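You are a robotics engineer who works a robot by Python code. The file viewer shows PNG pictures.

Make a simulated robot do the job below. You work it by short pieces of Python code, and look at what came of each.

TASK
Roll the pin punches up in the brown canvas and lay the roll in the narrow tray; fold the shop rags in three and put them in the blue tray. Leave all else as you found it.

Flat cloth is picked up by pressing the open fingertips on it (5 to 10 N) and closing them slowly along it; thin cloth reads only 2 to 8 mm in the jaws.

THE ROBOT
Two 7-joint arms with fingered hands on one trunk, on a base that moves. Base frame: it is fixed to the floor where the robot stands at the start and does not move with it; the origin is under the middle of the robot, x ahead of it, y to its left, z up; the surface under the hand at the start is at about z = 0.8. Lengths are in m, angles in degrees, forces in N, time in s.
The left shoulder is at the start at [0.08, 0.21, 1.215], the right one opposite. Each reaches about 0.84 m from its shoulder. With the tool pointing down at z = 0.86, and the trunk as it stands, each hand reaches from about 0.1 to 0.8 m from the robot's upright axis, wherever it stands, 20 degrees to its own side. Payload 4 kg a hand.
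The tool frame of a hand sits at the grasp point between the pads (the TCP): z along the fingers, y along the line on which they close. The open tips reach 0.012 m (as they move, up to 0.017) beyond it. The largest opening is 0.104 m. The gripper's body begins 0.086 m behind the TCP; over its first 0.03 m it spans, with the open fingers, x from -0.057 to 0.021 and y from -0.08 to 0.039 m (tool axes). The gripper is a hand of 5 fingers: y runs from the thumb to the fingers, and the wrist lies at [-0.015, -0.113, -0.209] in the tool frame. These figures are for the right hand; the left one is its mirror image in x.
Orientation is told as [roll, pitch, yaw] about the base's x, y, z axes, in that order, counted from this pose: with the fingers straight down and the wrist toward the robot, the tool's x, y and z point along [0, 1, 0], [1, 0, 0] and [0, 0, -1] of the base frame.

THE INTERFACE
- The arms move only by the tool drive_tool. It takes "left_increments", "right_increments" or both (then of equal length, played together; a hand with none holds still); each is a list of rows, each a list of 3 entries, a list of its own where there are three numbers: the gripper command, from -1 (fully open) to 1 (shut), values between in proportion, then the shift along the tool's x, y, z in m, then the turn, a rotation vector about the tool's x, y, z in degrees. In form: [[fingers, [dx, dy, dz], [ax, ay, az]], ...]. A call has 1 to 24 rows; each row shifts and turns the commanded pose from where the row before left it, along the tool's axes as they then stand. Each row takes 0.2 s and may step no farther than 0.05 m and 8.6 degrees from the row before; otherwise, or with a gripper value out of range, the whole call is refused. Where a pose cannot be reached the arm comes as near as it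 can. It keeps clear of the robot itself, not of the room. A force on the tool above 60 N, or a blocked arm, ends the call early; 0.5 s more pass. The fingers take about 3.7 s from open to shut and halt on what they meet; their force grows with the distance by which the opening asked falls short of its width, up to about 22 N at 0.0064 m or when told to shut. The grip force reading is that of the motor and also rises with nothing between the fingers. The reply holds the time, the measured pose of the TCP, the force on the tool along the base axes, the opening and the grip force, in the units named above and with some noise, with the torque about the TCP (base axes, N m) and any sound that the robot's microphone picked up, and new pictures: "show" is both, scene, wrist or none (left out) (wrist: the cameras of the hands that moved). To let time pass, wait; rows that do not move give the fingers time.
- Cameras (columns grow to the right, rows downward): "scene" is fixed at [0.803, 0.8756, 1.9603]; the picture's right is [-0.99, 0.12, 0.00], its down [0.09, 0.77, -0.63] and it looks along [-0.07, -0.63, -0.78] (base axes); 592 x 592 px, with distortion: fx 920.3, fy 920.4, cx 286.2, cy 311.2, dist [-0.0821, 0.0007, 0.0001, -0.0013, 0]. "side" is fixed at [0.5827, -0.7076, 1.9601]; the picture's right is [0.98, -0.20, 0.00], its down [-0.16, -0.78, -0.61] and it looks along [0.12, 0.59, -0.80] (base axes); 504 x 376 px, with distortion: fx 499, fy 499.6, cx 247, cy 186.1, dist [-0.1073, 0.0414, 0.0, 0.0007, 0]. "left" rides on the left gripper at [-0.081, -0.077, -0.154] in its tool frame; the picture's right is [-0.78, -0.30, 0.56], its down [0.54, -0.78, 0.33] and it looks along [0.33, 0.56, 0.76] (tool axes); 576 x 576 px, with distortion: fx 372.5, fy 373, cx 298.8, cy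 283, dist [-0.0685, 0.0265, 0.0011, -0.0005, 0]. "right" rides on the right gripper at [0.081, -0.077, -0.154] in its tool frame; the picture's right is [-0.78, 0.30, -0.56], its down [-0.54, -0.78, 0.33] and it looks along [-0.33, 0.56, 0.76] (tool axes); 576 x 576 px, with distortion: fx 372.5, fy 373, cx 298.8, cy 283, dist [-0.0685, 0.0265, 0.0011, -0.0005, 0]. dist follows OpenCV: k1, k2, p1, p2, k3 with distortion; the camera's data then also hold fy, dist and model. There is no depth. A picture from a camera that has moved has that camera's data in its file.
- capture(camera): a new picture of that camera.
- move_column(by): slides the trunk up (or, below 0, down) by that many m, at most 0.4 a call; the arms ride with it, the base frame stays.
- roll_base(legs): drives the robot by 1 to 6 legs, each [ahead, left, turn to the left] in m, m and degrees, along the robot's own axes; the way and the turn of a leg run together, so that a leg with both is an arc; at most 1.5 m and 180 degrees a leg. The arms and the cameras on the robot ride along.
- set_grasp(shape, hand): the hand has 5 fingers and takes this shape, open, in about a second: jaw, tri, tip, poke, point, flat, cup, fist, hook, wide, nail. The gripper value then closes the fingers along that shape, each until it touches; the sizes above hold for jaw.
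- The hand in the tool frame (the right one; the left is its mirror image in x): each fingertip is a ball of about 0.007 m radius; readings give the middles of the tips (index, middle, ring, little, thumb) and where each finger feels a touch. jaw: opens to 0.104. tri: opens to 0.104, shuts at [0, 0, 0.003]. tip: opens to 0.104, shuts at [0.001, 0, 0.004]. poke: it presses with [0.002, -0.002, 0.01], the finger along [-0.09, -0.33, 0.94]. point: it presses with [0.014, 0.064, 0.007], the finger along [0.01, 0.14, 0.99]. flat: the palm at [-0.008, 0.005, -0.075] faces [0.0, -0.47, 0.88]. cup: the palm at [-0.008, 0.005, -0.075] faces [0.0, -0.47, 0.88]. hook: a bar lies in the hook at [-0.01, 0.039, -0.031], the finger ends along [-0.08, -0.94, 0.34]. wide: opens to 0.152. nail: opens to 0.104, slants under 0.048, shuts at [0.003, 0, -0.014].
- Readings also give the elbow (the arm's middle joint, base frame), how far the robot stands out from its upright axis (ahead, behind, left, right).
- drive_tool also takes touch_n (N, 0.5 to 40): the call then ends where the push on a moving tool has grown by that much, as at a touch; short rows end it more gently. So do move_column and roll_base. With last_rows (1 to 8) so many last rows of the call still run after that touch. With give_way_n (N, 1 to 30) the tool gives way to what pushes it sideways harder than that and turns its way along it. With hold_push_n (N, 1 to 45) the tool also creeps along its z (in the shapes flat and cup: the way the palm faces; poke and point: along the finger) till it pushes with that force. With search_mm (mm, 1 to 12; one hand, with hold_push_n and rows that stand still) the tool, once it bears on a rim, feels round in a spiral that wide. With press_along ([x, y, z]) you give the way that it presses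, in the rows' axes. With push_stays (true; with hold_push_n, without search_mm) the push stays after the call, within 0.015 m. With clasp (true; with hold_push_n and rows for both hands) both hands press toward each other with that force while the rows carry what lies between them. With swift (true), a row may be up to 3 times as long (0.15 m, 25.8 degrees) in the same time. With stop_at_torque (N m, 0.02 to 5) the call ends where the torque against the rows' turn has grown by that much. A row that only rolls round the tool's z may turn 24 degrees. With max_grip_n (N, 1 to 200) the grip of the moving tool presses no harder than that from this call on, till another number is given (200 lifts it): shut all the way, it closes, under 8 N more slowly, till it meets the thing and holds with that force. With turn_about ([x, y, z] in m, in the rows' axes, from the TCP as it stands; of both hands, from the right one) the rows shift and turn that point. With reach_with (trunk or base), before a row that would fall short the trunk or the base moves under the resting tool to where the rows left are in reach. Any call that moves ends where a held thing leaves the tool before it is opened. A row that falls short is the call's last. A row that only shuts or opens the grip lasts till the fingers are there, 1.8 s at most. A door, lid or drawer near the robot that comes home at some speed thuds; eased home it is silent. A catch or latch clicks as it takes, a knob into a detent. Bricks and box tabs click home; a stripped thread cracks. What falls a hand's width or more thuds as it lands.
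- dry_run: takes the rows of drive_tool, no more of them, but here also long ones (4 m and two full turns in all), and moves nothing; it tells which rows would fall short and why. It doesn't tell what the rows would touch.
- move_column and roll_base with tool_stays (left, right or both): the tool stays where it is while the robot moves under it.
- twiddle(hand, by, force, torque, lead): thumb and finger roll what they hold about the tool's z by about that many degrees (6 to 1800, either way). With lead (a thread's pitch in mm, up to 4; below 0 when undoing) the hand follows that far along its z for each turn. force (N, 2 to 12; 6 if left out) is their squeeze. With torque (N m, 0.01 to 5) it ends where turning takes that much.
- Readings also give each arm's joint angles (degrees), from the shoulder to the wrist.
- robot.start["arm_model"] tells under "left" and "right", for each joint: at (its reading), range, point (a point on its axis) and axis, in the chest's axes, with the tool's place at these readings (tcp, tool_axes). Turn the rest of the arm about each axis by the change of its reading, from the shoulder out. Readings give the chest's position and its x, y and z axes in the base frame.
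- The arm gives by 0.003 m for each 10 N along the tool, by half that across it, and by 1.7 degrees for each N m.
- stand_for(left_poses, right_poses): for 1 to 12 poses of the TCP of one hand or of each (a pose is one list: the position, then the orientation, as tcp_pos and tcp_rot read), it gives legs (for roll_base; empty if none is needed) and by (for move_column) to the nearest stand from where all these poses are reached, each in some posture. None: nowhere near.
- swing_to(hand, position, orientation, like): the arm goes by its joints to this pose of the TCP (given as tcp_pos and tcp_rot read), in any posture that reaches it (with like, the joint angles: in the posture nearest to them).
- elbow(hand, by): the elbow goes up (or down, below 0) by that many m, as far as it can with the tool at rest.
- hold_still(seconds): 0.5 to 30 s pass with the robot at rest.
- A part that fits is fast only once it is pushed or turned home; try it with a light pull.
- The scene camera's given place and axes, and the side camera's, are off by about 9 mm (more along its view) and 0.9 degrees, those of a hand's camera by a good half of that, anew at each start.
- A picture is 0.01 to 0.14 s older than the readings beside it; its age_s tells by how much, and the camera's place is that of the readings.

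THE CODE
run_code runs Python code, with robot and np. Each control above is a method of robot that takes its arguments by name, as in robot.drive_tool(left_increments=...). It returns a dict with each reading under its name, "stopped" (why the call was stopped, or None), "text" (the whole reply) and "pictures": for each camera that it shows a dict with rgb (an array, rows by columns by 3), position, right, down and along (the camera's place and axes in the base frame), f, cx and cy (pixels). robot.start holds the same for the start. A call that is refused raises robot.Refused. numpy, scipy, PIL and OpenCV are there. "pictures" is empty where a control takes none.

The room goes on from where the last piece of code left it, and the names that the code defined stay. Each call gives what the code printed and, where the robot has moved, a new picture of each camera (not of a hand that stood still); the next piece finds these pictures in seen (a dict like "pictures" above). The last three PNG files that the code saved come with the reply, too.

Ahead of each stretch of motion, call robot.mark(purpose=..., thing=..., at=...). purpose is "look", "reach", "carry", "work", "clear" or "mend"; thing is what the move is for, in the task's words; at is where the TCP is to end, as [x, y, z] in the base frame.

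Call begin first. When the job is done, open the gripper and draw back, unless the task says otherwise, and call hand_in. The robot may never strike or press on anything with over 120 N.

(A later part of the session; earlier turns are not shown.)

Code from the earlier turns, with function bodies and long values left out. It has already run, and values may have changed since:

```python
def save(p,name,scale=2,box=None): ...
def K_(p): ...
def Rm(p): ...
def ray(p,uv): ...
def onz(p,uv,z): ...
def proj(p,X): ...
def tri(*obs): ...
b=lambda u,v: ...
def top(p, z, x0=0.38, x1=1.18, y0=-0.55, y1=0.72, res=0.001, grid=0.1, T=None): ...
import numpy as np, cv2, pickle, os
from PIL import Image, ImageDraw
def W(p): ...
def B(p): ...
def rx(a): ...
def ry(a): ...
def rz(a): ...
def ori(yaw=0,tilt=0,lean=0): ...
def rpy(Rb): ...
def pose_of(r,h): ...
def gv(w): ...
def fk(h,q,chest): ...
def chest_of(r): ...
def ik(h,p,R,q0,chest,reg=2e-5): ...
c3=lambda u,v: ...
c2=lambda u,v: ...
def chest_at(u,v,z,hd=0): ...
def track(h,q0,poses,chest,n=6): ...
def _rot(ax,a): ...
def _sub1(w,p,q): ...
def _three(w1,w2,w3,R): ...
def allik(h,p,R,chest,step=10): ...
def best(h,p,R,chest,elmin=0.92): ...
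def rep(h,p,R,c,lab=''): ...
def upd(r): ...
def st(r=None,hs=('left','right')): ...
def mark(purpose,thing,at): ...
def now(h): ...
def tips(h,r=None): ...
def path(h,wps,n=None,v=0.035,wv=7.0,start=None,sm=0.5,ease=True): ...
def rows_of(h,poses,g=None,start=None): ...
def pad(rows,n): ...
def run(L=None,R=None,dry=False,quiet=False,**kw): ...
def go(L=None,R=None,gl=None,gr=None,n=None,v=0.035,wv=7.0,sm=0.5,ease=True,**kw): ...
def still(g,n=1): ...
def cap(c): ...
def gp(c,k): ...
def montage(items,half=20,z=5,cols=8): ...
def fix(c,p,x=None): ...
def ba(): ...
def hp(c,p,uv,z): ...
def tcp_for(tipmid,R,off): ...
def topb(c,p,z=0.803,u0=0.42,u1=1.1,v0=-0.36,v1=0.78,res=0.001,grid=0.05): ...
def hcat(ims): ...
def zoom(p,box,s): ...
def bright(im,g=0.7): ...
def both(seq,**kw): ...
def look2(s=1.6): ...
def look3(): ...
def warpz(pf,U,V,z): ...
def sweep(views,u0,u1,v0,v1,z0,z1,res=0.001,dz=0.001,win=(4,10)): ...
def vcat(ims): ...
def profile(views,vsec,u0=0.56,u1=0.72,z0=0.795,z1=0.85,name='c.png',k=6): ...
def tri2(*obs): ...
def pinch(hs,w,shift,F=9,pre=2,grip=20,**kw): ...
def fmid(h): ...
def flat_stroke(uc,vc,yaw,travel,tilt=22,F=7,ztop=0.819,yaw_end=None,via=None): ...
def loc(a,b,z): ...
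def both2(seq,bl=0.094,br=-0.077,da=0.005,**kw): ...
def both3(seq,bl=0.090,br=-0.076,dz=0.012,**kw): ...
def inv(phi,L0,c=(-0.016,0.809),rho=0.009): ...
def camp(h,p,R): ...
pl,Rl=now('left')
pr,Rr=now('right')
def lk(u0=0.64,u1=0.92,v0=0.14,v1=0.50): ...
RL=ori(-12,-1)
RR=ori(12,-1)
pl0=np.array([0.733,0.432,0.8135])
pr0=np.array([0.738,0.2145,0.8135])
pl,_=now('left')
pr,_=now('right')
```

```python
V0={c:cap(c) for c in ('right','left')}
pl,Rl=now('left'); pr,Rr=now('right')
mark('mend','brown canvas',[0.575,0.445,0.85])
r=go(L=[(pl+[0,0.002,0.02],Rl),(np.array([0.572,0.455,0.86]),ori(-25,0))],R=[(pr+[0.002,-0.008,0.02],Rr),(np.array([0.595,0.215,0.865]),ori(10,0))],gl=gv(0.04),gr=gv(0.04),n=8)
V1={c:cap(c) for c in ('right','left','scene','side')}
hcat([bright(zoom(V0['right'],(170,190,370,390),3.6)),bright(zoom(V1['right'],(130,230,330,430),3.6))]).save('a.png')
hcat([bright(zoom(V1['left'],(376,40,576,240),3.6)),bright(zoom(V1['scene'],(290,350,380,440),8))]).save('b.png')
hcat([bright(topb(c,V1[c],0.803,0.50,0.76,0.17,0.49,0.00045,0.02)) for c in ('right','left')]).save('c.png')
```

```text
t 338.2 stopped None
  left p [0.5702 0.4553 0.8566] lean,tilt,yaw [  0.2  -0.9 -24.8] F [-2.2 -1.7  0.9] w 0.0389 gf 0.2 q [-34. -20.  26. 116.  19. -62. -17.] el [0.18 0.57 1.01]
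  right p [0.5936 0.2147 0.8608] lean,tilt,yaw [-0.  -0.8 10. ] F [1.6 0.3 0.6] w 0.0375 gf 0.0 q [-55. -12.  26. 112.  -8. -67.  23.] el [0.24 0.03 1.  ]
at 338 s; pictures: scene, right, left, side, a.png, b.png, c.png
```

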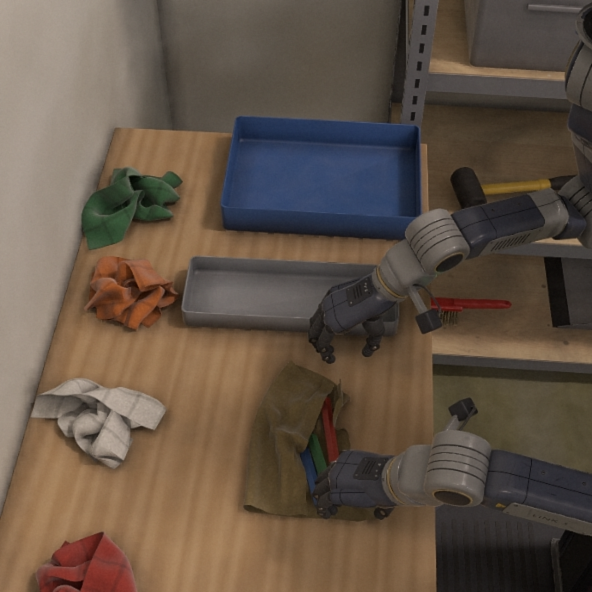

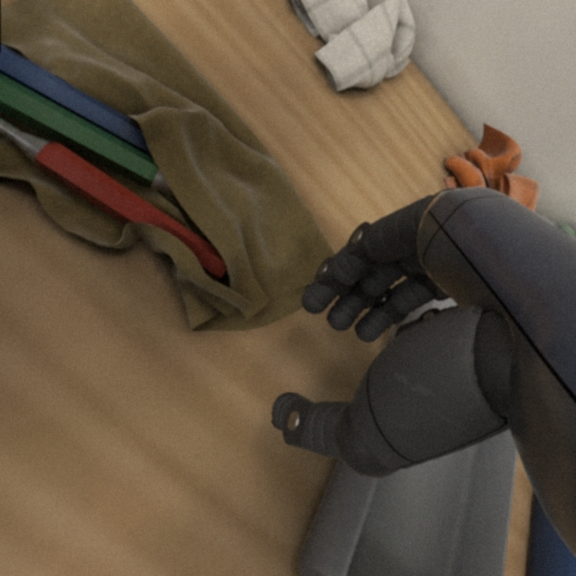

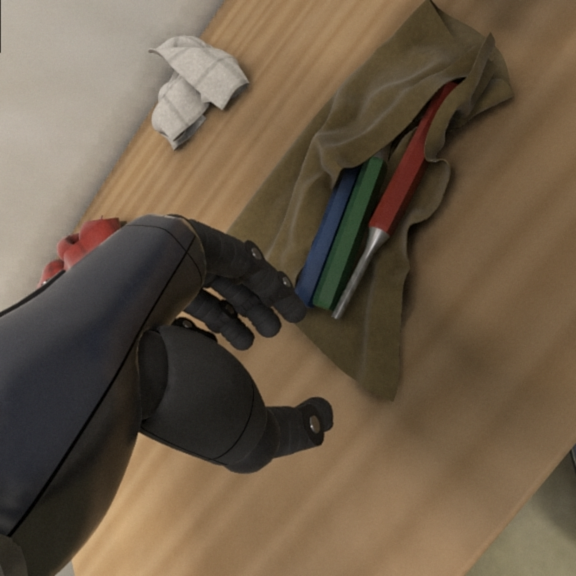

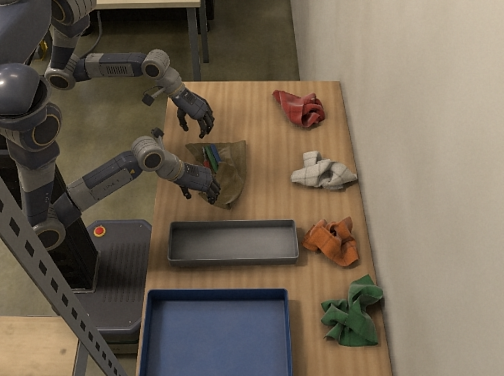

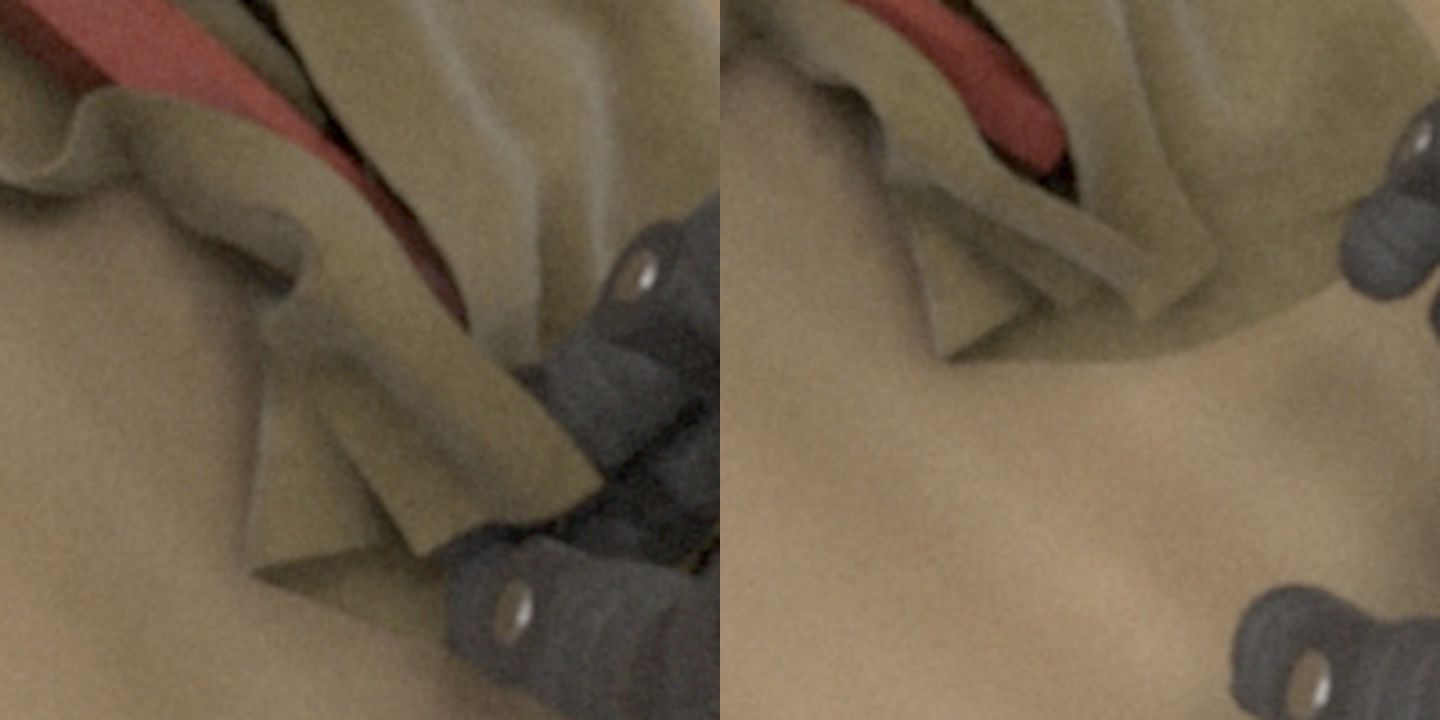

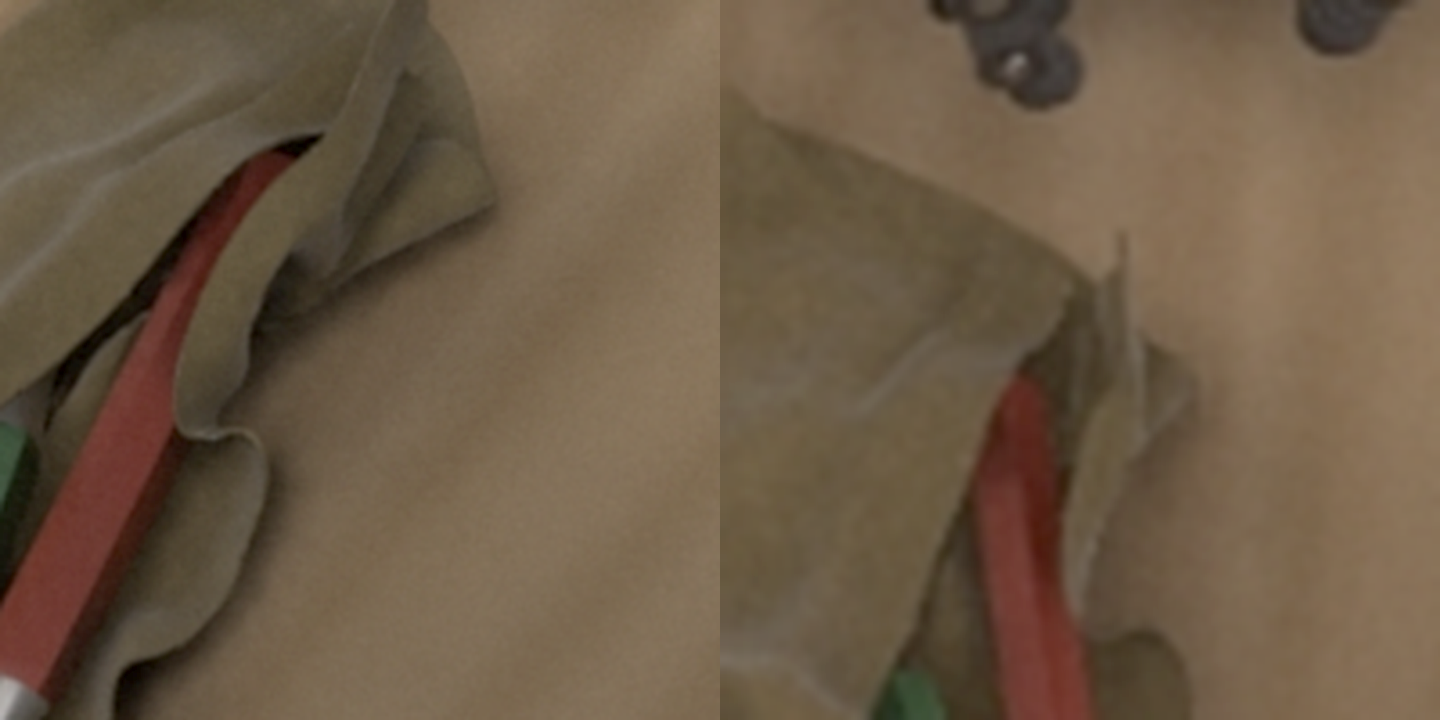

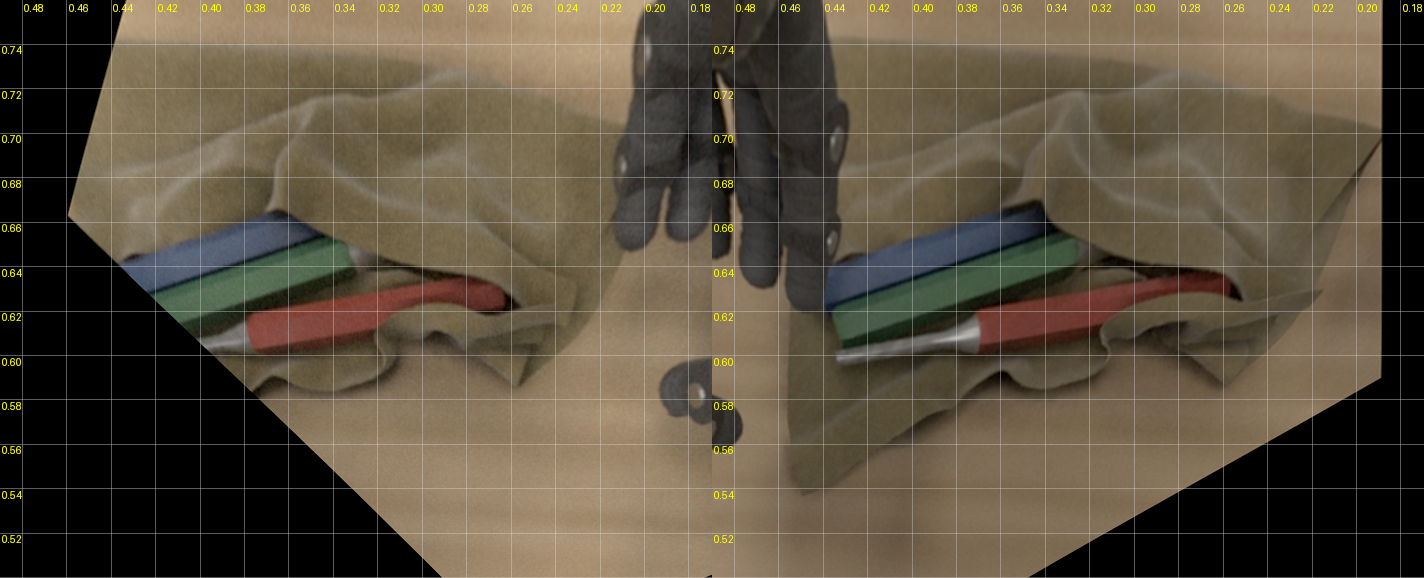

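```python
print(tri2(('left',V1['left'],(491,33)),('right',V1['right'],(248.5,318.5)),('scene',V1['scene'],(340.3,379))))
print(tri2(('left',V1['left'],(376+178/3.6,40+428/3.6)),('scene',V1['scene'],(290+(1075-720)/8,350+628/8))))
print(tri2(('left',V1['left'],(376+497/3.6,40+203/3.6)),('right',V1['right'],(130+(945-720)/3.6,230+358/3.6))))
print(hp('left',V1['left'],(392,400),0.802), hp('left',V1['left'],(357,379),0.802), hp('left',V1['left'],(297,325),0.802), hp('left',V1['left'],(402,290),0.803),hp('left',V1['left'],(337,316),0.806))
```

```text
(array([0.6025, 0.2425, 0.8313]), [0.0037, 0.0033, 0.0009])
(array([0.6073, 0.3181, 0.8115]), [0.0007, 0.0007])
(array([0.5881, 0.2564, 0.7992]), [0.0, 0.0])
[0.5381 0.4494 0.802 ] [0.562 0.454 0.802] [0.6208 0.4547 0.802 ] [0.5719 0.3956 0.803 ] [0.5964 0.4319 0.806 ]
at 338 s; pictures: none, as the robot has not moved
```

```python
TIPS_R=np.array([[0.006,0.007,0.004],[-0.011,0.007,0.0045],[-0.028,0.008,0],[-0.043,0.010,-0.012],[0,-0.008,0.003]])
def tipsat(h,p,R,w):
    T=TIPS_R.copy(); T[:4,1]+=w/2; T[4,1]-=w/2
    if h=='left': T[:,0]*=-1
    return (np.array(p)+T@R.T).round(4)
for ln in (-10,10): print(ln,tipsat('left',[0,0,0],ori(-50,2,ln),0.034)[:,2])
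ln=10 if tipsat('left',[0,0,0],ori(-50,2,10),0.034)[2,2]>tipsat('left',[0,0,0],ori(-50,2,-10),0.034)[2,2] else -10
RL=ori(-50,2.5,ln); pl0=np.array([0.566,0.4265,0.8135]); print(tipsat('left',pl0,RL,0.034))
RR=ori(5,9); pr0=np.array([0.6025,0.259,0.8245]); print(tipsat('right',pr0,RR,0.018))
print(camp('left',pl0,RL)-camp('right',pr0,RR))
mark('mend','brown canvas',pl0)
r=go(L=[(pl0+[0,0.003,0.022],RL),(pl0,RL)],R=[(pr0+[0,-0.003,0.025],RR),(pr0,RR)],gl=gv(0.034),gr=gv(0.018),n=9)
print(tips('left'),tips('right'))
look2()
```

```text
-10 [-0.0021 -0.0055 -0.004   0.0053 -0.0038]
10 [-0.0041 -0.0017  0.0057  0.0202 -0.0038]
[[0.5776 0.4046 0.8096]
 [0.5904 0.4155 0.812 ]
 [0.603  0.4253 0.8194]
 [0.6136 0.4324 0.8339]
 [0.5504 0.4459 0.8095]]
[[0.6183 0.2664 0.8231]
 [0.6199 0.2495 0.8226]
 [0.6217 0.2326 0.8272]
 [0.6231 0.2176 0.8393]
 [0.5862 0.2576 0.8189]]
[-0.0646  0.0906 -0.017 ]
t 340.5 stopped None
  left p [0.5667 0.4259 0.8156] lean,tilt,yaw [ 10.4   3.1 -50.1] F [-2.8 -0.   6. ] w 0.0348 gf 0.0 q [-42. -24.  27. 108.  29. -48. -45.] el [0.18 0.59 1.02]
  right p [0.6022 0.2588 0.8256] lean,tilt,yaw [-0.3  9.2  5. ] F [ 1.9 -0.5  4.2] w 0.0189 gf 0.0 q [-58. -12.  14. 101. -31. -56.  50.] el [0.24 0.02 1.  ]
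  > left_touch: [-, [0.0146, 0.0246, 0.0098], [0.0289, 0.0221, 0.007], -, -]
  > right_touch: [[0.0095, 0.0171, 0.0114], -, -, -, -]
[[0.5784 0.4041 0.8124]
 [0.5908 0.4146 0.815 ]
 [0.6021 0.4272 0.8227]
 [0.6145 0.4319 0.837 ]
 [0.5509 0.4451 0.8109]] [[0.6178 0.2657 0.8247]
 [0.6198 0.2485 0.8237]
 [0.6207 0.2339 0.8288]
 [0.6226 0.2191 0.841 ]
 [0.5859 0.2572 0.8197]]
at 341 s; pictures: scene, right, left, side, a.png
```

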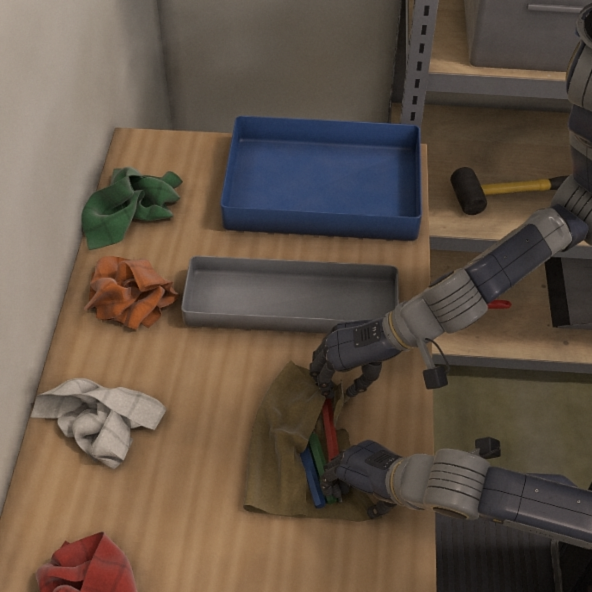

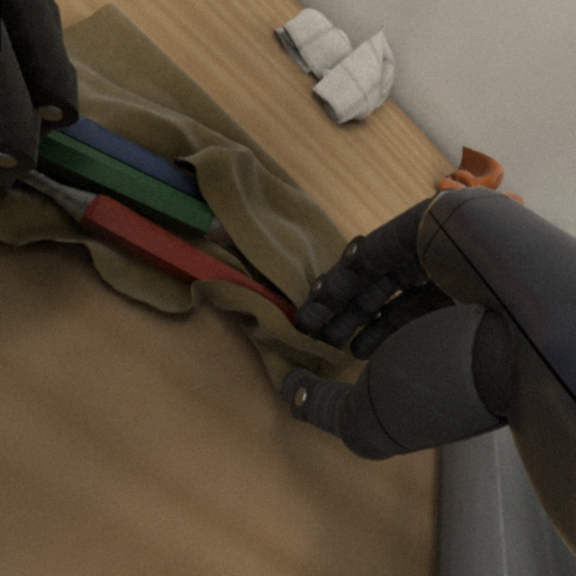

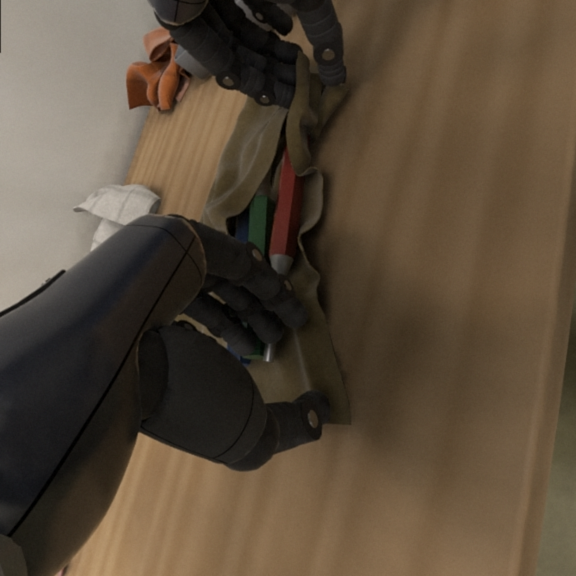

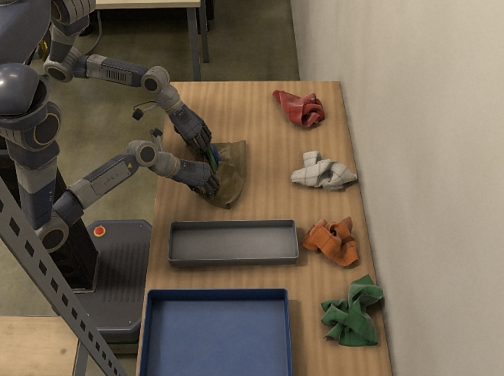

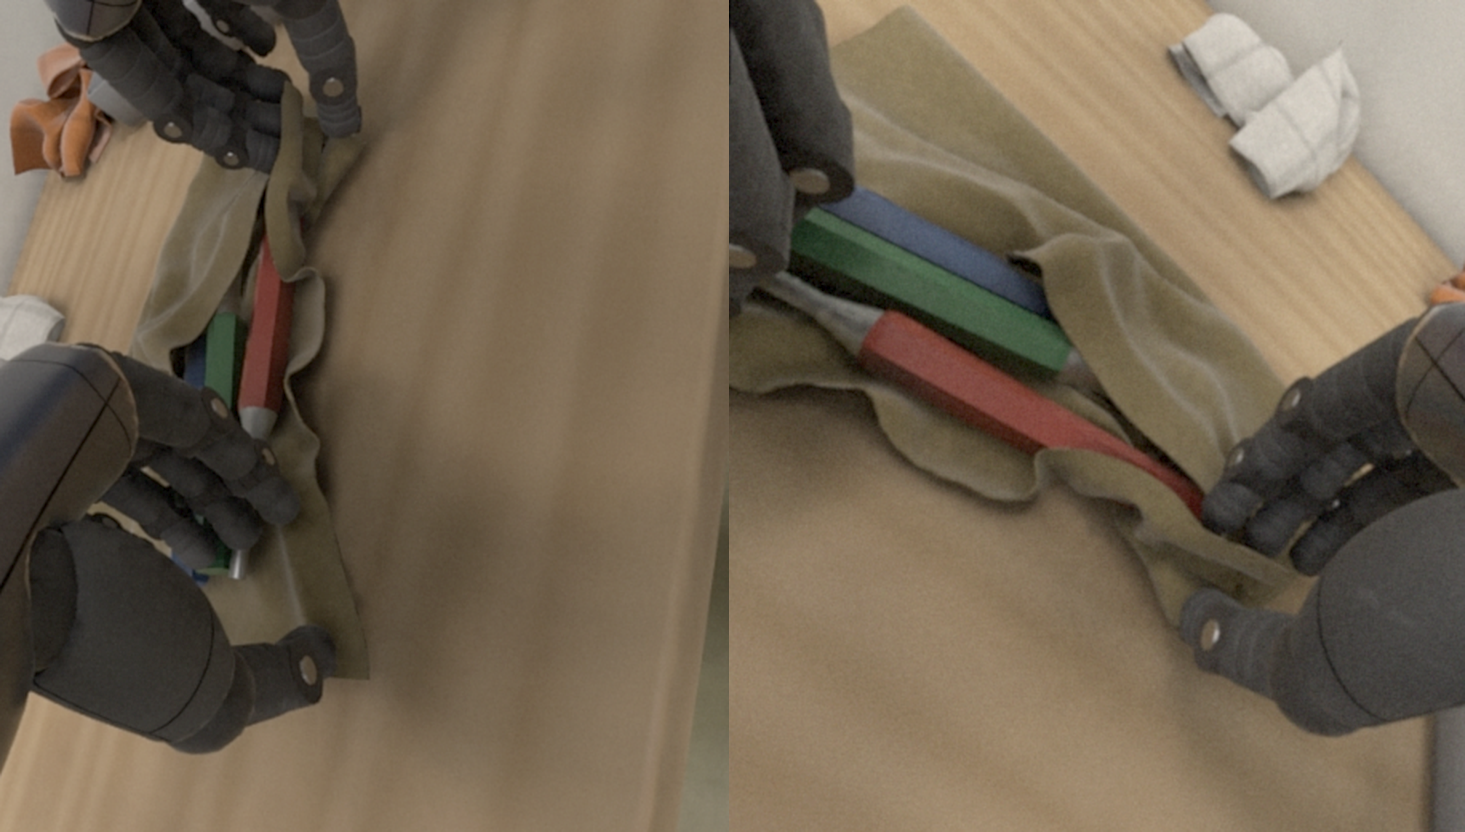

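```python
RL=ori(-50,3,16); pl0=np.array([0.5625,0.4265,0.8135]); print(tipsat('left',pl0,RL,0.034))
pr,Rr=now('right')
r=go(L=[(pl0,RL)],R=[(np.array([0.6025,0.259,0.8240]),ori(5,5))],gr=1,n=4,max_grip_n=20)
r=run(still(gv(0.034),3),None,hold_push_n=9,press_along=list(RL.T@np.array([0,0,-1.])))
print(tips('left'))
r=run([[1.0,[0,0.003,0],[0,0,0]]]*4+still(1,2),None,hold_push_n=9,max_grip_n=20,press_along=list(RL.T@np.array([0,0,-1.])))
print(tips('left'),tips('right'))
look2()
```

```text
[[0.5745 0.4049 0.8093]
 [0.587  0.4157 0.8135]
 [0.5989 0.425  0.8225]
 [0.6082 0.4312 0.8383]
 [0.5472 0.446  0.8093]]
t 342.1 stopped None
  left p [0.5627 0.4265 0.8137] lean,tilt,yaw [ 15.6   3.  -50.3] F [-3.4  0.5  6.8] w 0.0351 gf 0.0 q [-40. -27.  21. 109.  21. -42. -41.] el [0.17 0.6  1.03]
  right p [0.6025 0.259  0.8229] lean,tilt,yaw [0.2 5.2 4.9] F [ 1.  -0.1  2.1] w 0.0 gf 7.5 q [-57. -10.  16. 101. -25. -58.  44.] el [0.25 0.03 0.99]
  > left_touch: [-, -, [0.0296, 0.0254, 0.0094], -, [-0.003, -0.0282, 0.0119]]
t 343.1 stopped None
  left p [0.5623 0.4263 0.8136] lean,tilt,yaw [ 15.5   2.7 -50.3] F [-3.6 -0.   9.7] w 0.0338 gf 0.1 q [-40. -26.  21. 109.  21. -43. -41.] el [0.17 0.6  1.03]
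  > left_touch: [-, -, -, -, [-0.0027, -0.0279, 0.0121]]
[[0.5743 0.4048 0.8098]
 [0.5865 0.415  0.8138]
 [0.5987 0.4245 0.8219]
 [0.6087 0.4309 0.8383]
 [0.5482 0.4469 0.8096]]
t 344.9 stopped None
  left p [0.5708 0.4156 0.814 ] lean,tilt,yaw [ 15.5   3.2 -50. ] F [-0.4 -0.1  9.1] w 0.0 gf 0.0 q [-40. -24.  20. 108.  19. -43. -39.] el [0.18 0.59 1.02]
  > left_touch: [[-0.0105, 0.0092, 0.0118], -, -, -, -]
[[0.573  0.406  0.8083]
 [0.5811 0.4212 0.8135]
 [0.5915 0.4325 0.8218]
 [0.6019 0.4387 0.8375]
 [0.5655 0.4249 0.8094]] [[0.6069 0.2677 0.8179]
 [0.5993 0.2469 0.8201]
 [0.6056 0.2324 0.822 ]
 [0.6068 0.2165 0.8345]
 [0.6005 0.2586 0.8202]]
at 346 s; pictures: scene, right, left, side, a.png
```

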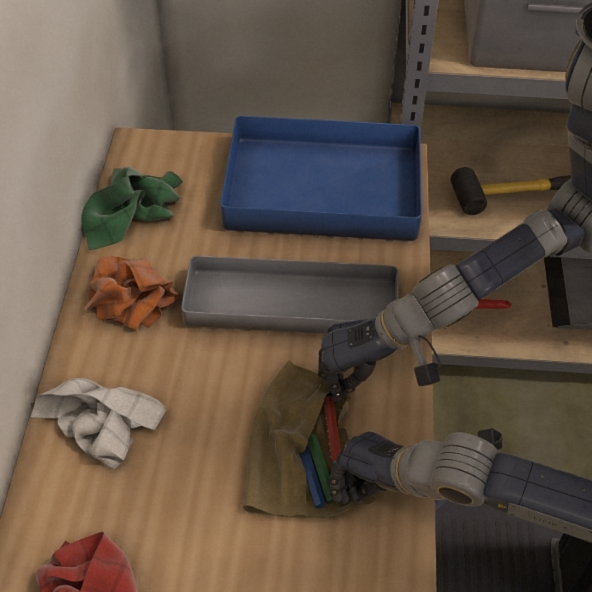

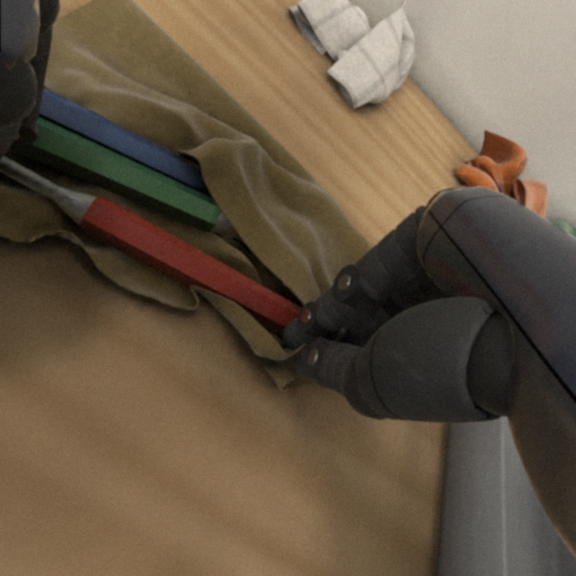

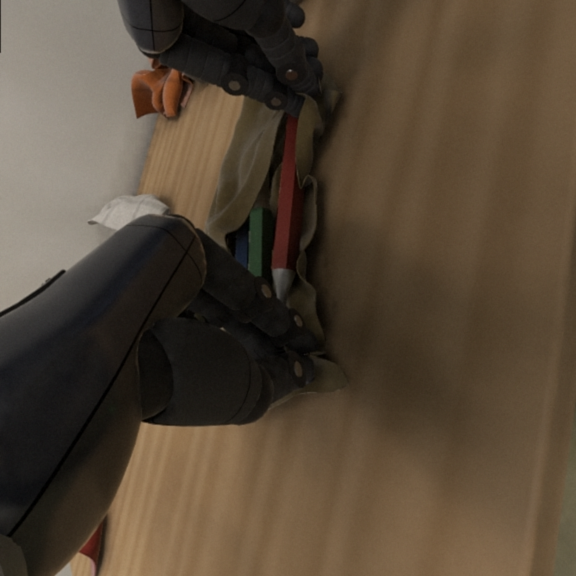

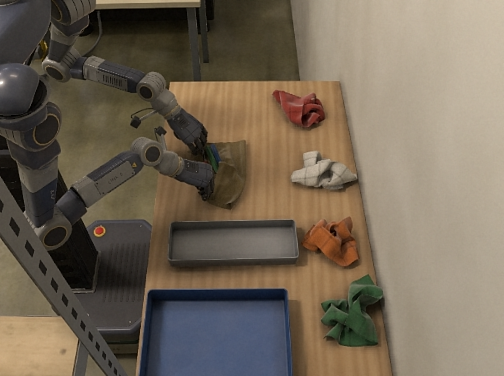

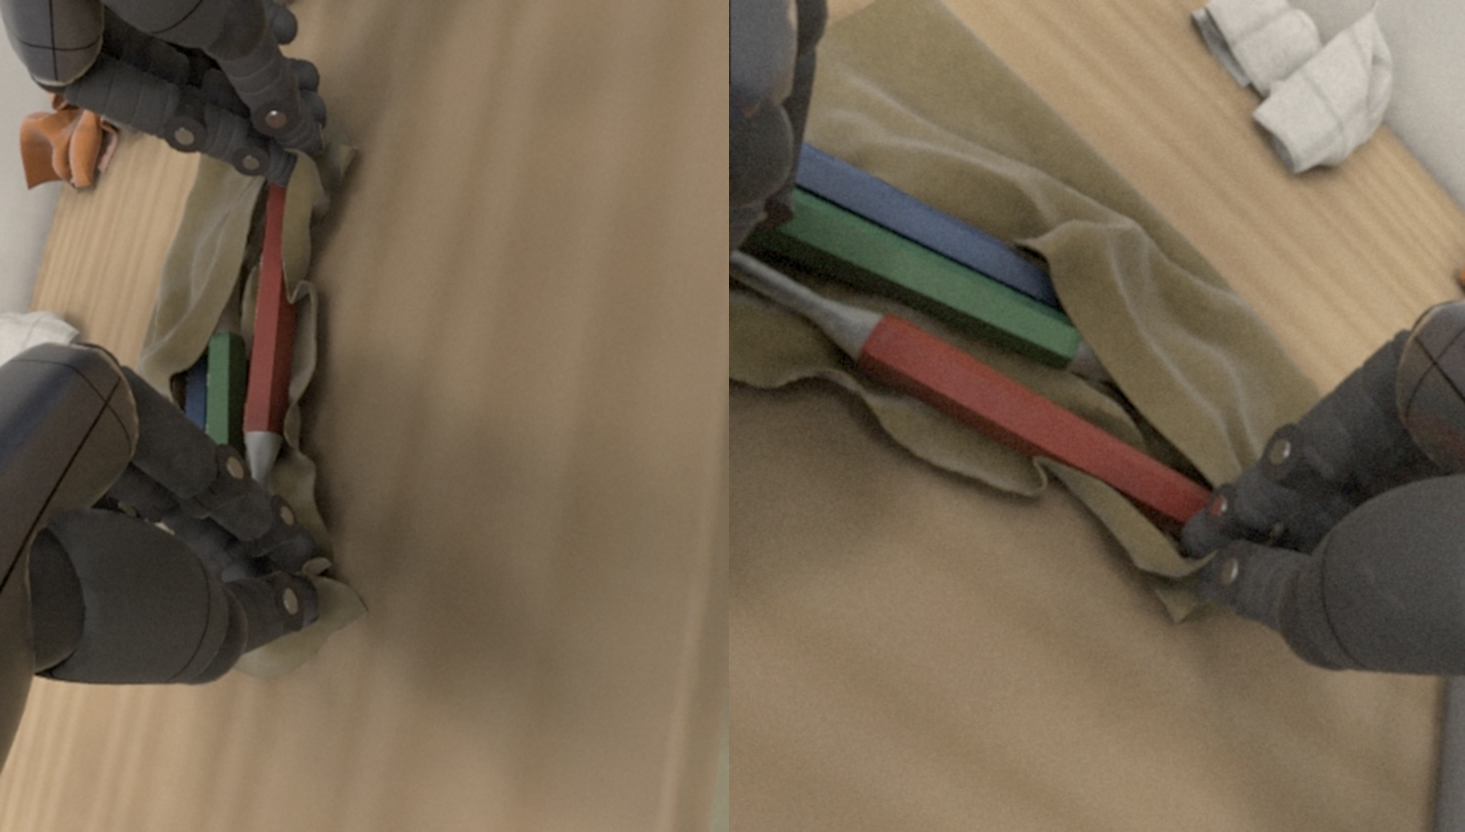

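```python
r=run(still(1,2),still(1,2),max_grip_n=20)
pl,Rl=now('left'); pr,Rr=now('right')
r=go(L=[(pl+[0,0.002,0.024],ori(-40,2,8))],R=[(pr+[-0.002,-0.002,0.018],Rr)],n=4)
print(tips('left'))
look2()
```

```text
t 349.9 stopped None
  left p [0.5698 0.4166 0.8144] lean,tilt,yaw [ 15.5   3.1 -50. ] F [-6.3  4.  15. ] w 0.0 gf 20.3 q [-40. -24.  20. 108.  19. -43. -39.] el [0.18 0.59 1.02]
  right p [0.6023 0.2592 0.8232] lean,tilt,yaw [0.3 5.2 4.9] F [ 0.5 -0.9  2. ] w 0.0 gf 20.0 q [-57. -10.  16. 101. -25. -58.  44.] el [0.25 0.03 0.99]
  > left_touch: [[-0.01, 0.0116, 0.0126], -, -, -, -]
t 351.5 stopped None
  left p [0.5705 0.4199 0.8342] lean,tilt,yaw [  8.    1.7 -40. ] F [-2.2  0.3 -0.5] w 0.0 gf 9.3 q [-36. -21.  20. 112.  17. -53. -29.] el [0.18 0.58 1.01]
  right p [0.6011 0.2575 0.8413] lean,tilt,yaw [0.2 5.2 4.9] F [ 1.7 -0.7 -0.2] w 0.0 gf 20.2 q [-57. -10.  16. 105. -24. -62.  43.] el [0.25 0.03 0.99]
[[0.5732 0.4083 0.8276]
 [0.5729 0.4322 0.8344]
 [0.588  0.4411 0.8387]
 [0.5979 0.4505 0.8519]
 [0.5687 0.4195 0.8323]]
at 352 s; pictures: scene, right, left, side, a.png
```

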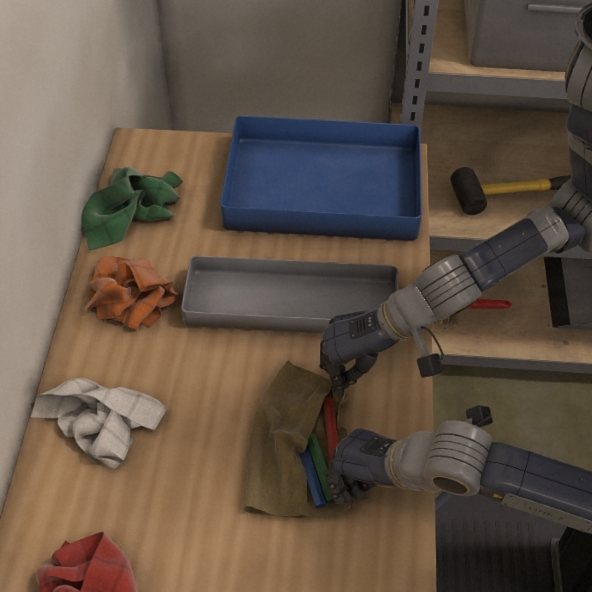

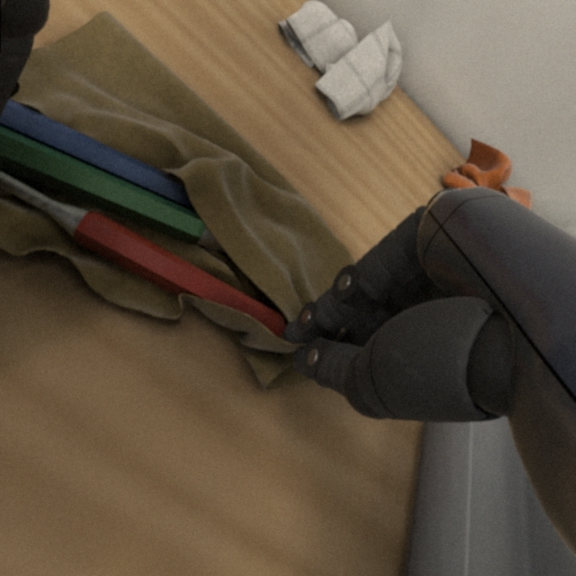

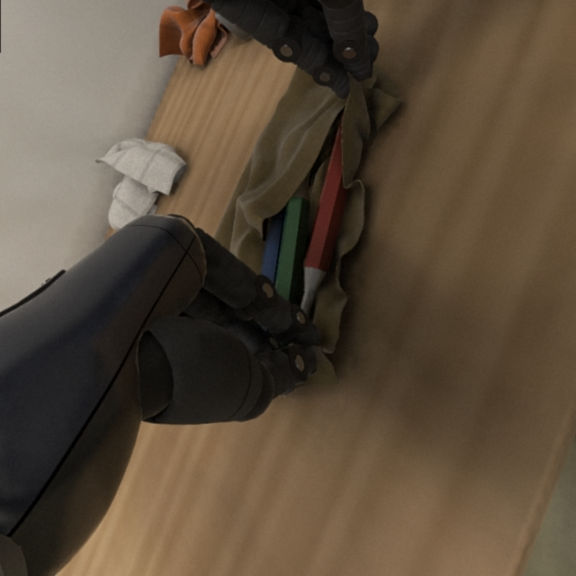

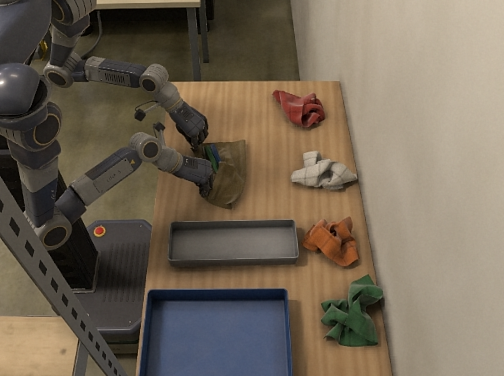

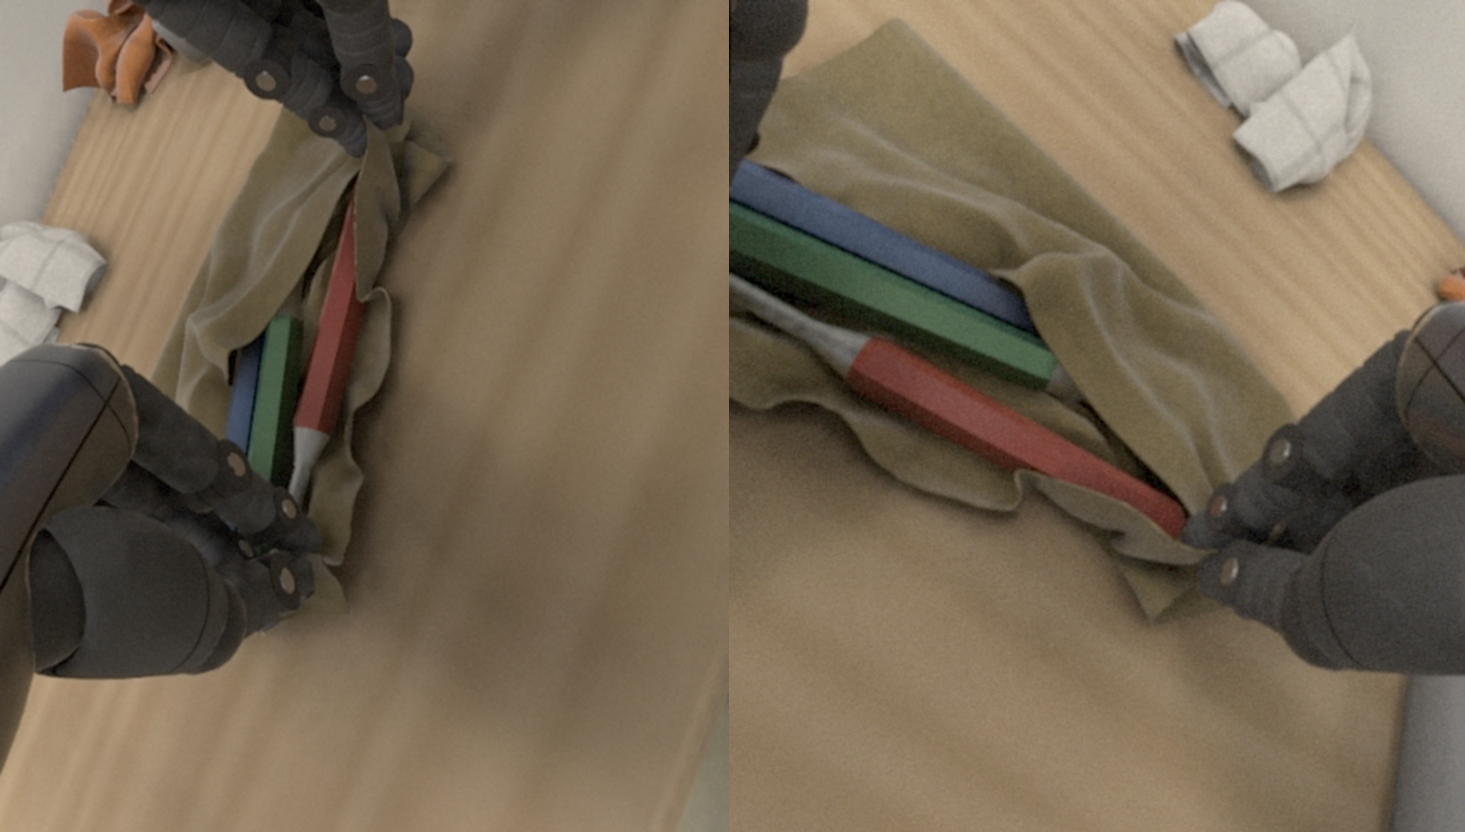

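```python
mark('mend','brown canvas',[0.58,0.43,0.885])
r=go(L=[(np.array([0.585,0.432,0.885]),ori(-25,0,0))],R=[(np.array([0.59,0.247,0.888]),ori(15,0))],n=9)
lk(0.52,0.80,0.16,0.50)
```

```text
t 354.0 stopped None
  left p [0.5844 0.4318 0.8854] lean,tilt,yaw [  0.   -0.3 -25.4] F [-0.5 -0.5 -0.4] w 0.0 gf 20.2 q [-31. -14.  22. 118.  15. -69. -15.] el [0.21 0.55 1.  ]
  right p [0.5908 0.2465 0.8879] lean,tilt,yaw [-0.1 -0.  15.1] F [ 1.2  1.1 -0.1] w 0.0 gf 19.7 q [-54.  -8.  21. 114.  -9. -72.  19.] el [0.25 0.04 0.99]
at 354 s; pictures: scene, right, left, side, a.png, b.png
```

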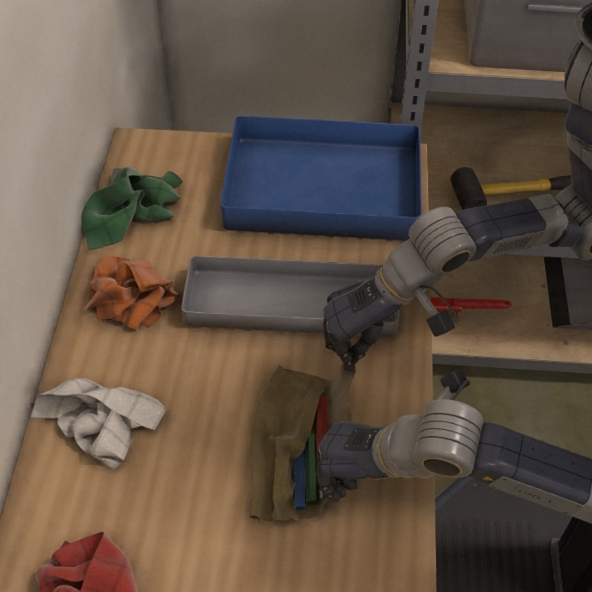

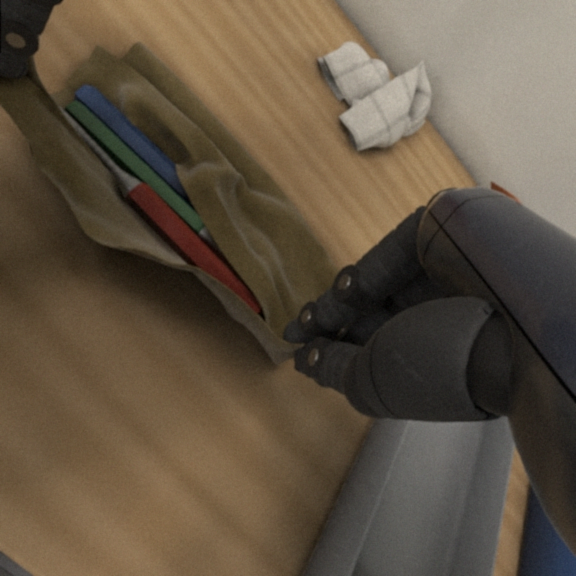

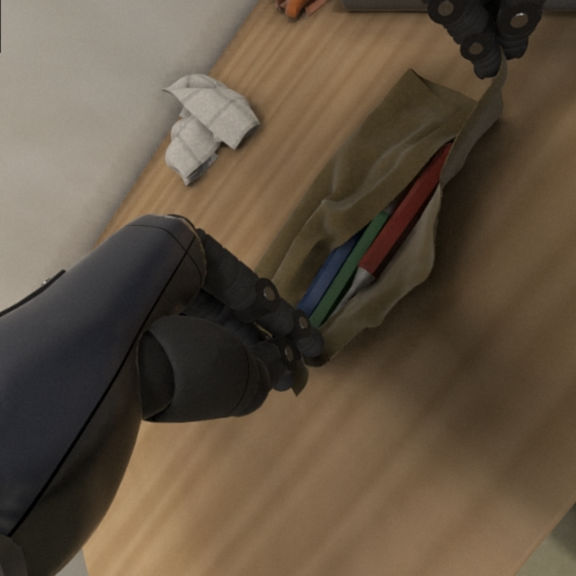

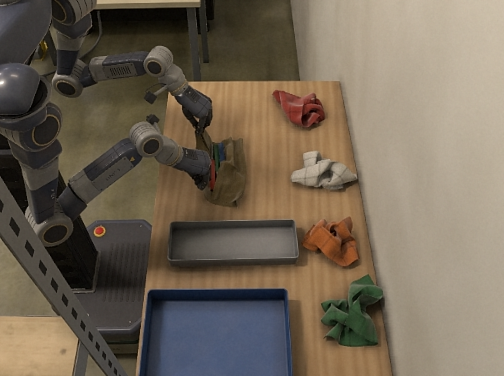

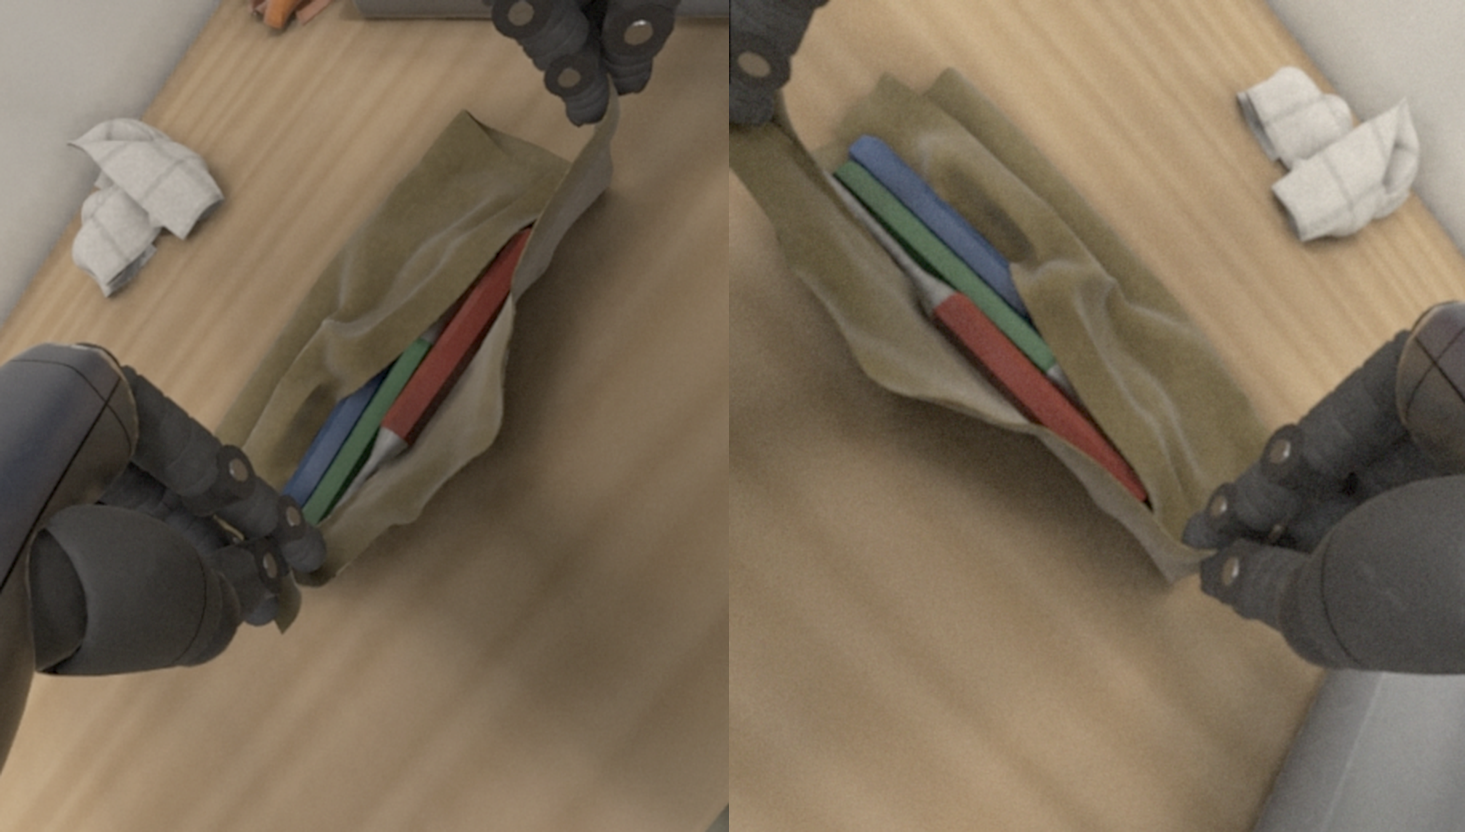

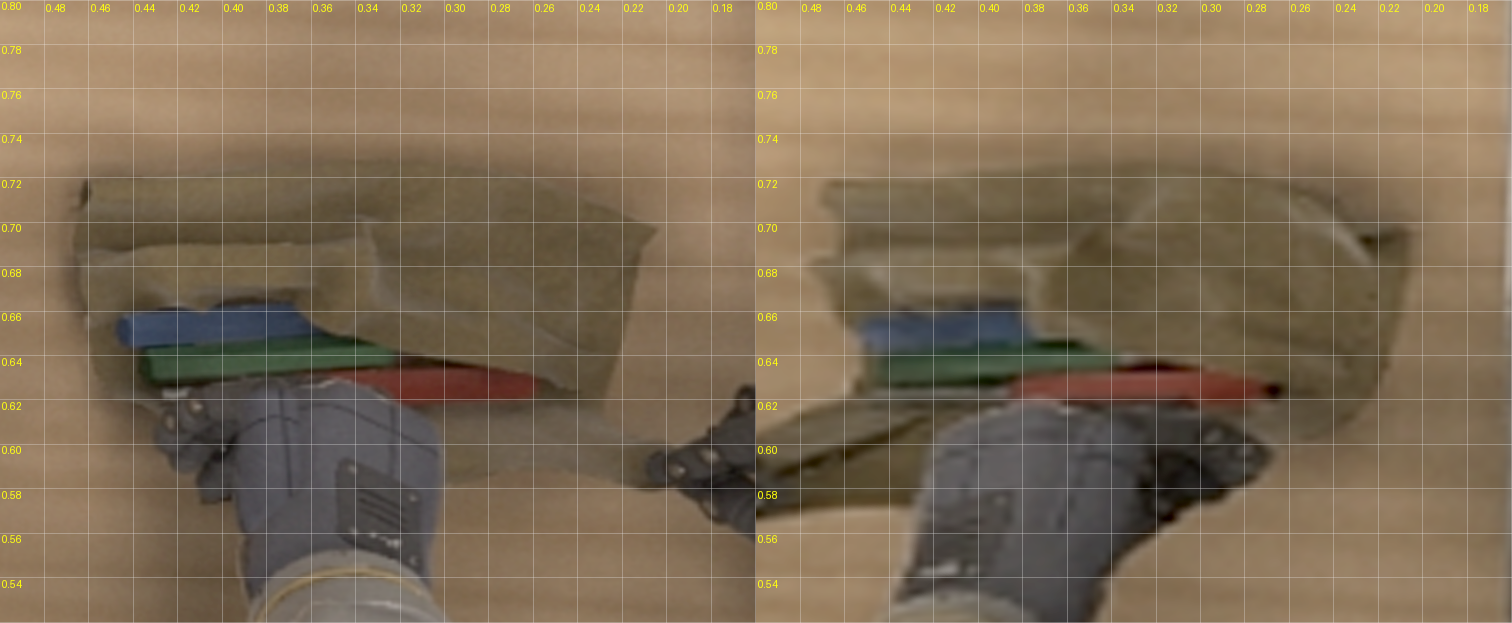

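```python
mark('mend','brown canvas',[0.535,0.437,0.818])
r=go(L=[(np.array([0.552,0.435,0.862]),ori(-25,0)),(np.array([0.534,0.437,0.820]),ori(-25,0))],R=[(np.array([0.555,0.245,0.864]),ori(15,0)),(np.array([0.536,0.243,0.820]),ori(15,0))],n=9)
look2(); Image.open('a.png').save('c.png')
r=run([[gv(0.03),[0,0,0],[0,0,0]]],[[gv(0.03),[0,0,0],[0,0,0]]],quiet=True)
pl,Rl=now('left'); pr,Rr=now('right')
r=go(L=[(pl+[0,0.003,0.04],Rl),(np.array([0.62,0.47,0.885]),ori(-25,0))],R=[(pr+[0,-0.003,0.04],Rr),(np.array([0.61,0.20,0.89]),ori(15,0))],v=0.028)
lk(0.48,0.76,0.16,0.50)
```

```text
t 356.3 stopped None
  left p [0.5346 0.4362 0.8201] lean,tilt,yaw [  0.2   0.1 -24.9] F [0.  0.4 2.4] w 0.0 gf 20.2 q [-30. -28.  15. 114.  14. -49. -11.] el [0.15 0.58 1.03]
  right p [0.5351 0.2435 0.8202] lean,tilt,yaw [-0.1  0.  15.2] F [2.9 1.8 1.4] w 0.0 gf 20.4 q [-58. -21.  13. 110. -16. -58.  37.] el [ 0.22 -0.02  1.01]
t 360.8 stopped None
  left p [0.6201 0.4709 0.8846] lean,tilt,yaw [  0.2  -0.  -24.9] F [-3.   0.9  0.4] w 0.0305 gf 0.2 q [-28.  -7.  31. 112.  20. -73. -27.] el [0.24 0.52 0.99]
  right p [0.611  0.1995 0.8892] lean,tilt,yaw [ 0.1 -0.2 14.8] F [1.7 0.1 0.5] w 0.0316 gf 0.0 q [-52.  -8.  31. 114.  -0. -71.   8.] el [0.25 0.05 0.99]
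at 361 s; pictures: scene, right, left, side, c.png, a.png, b.png
```

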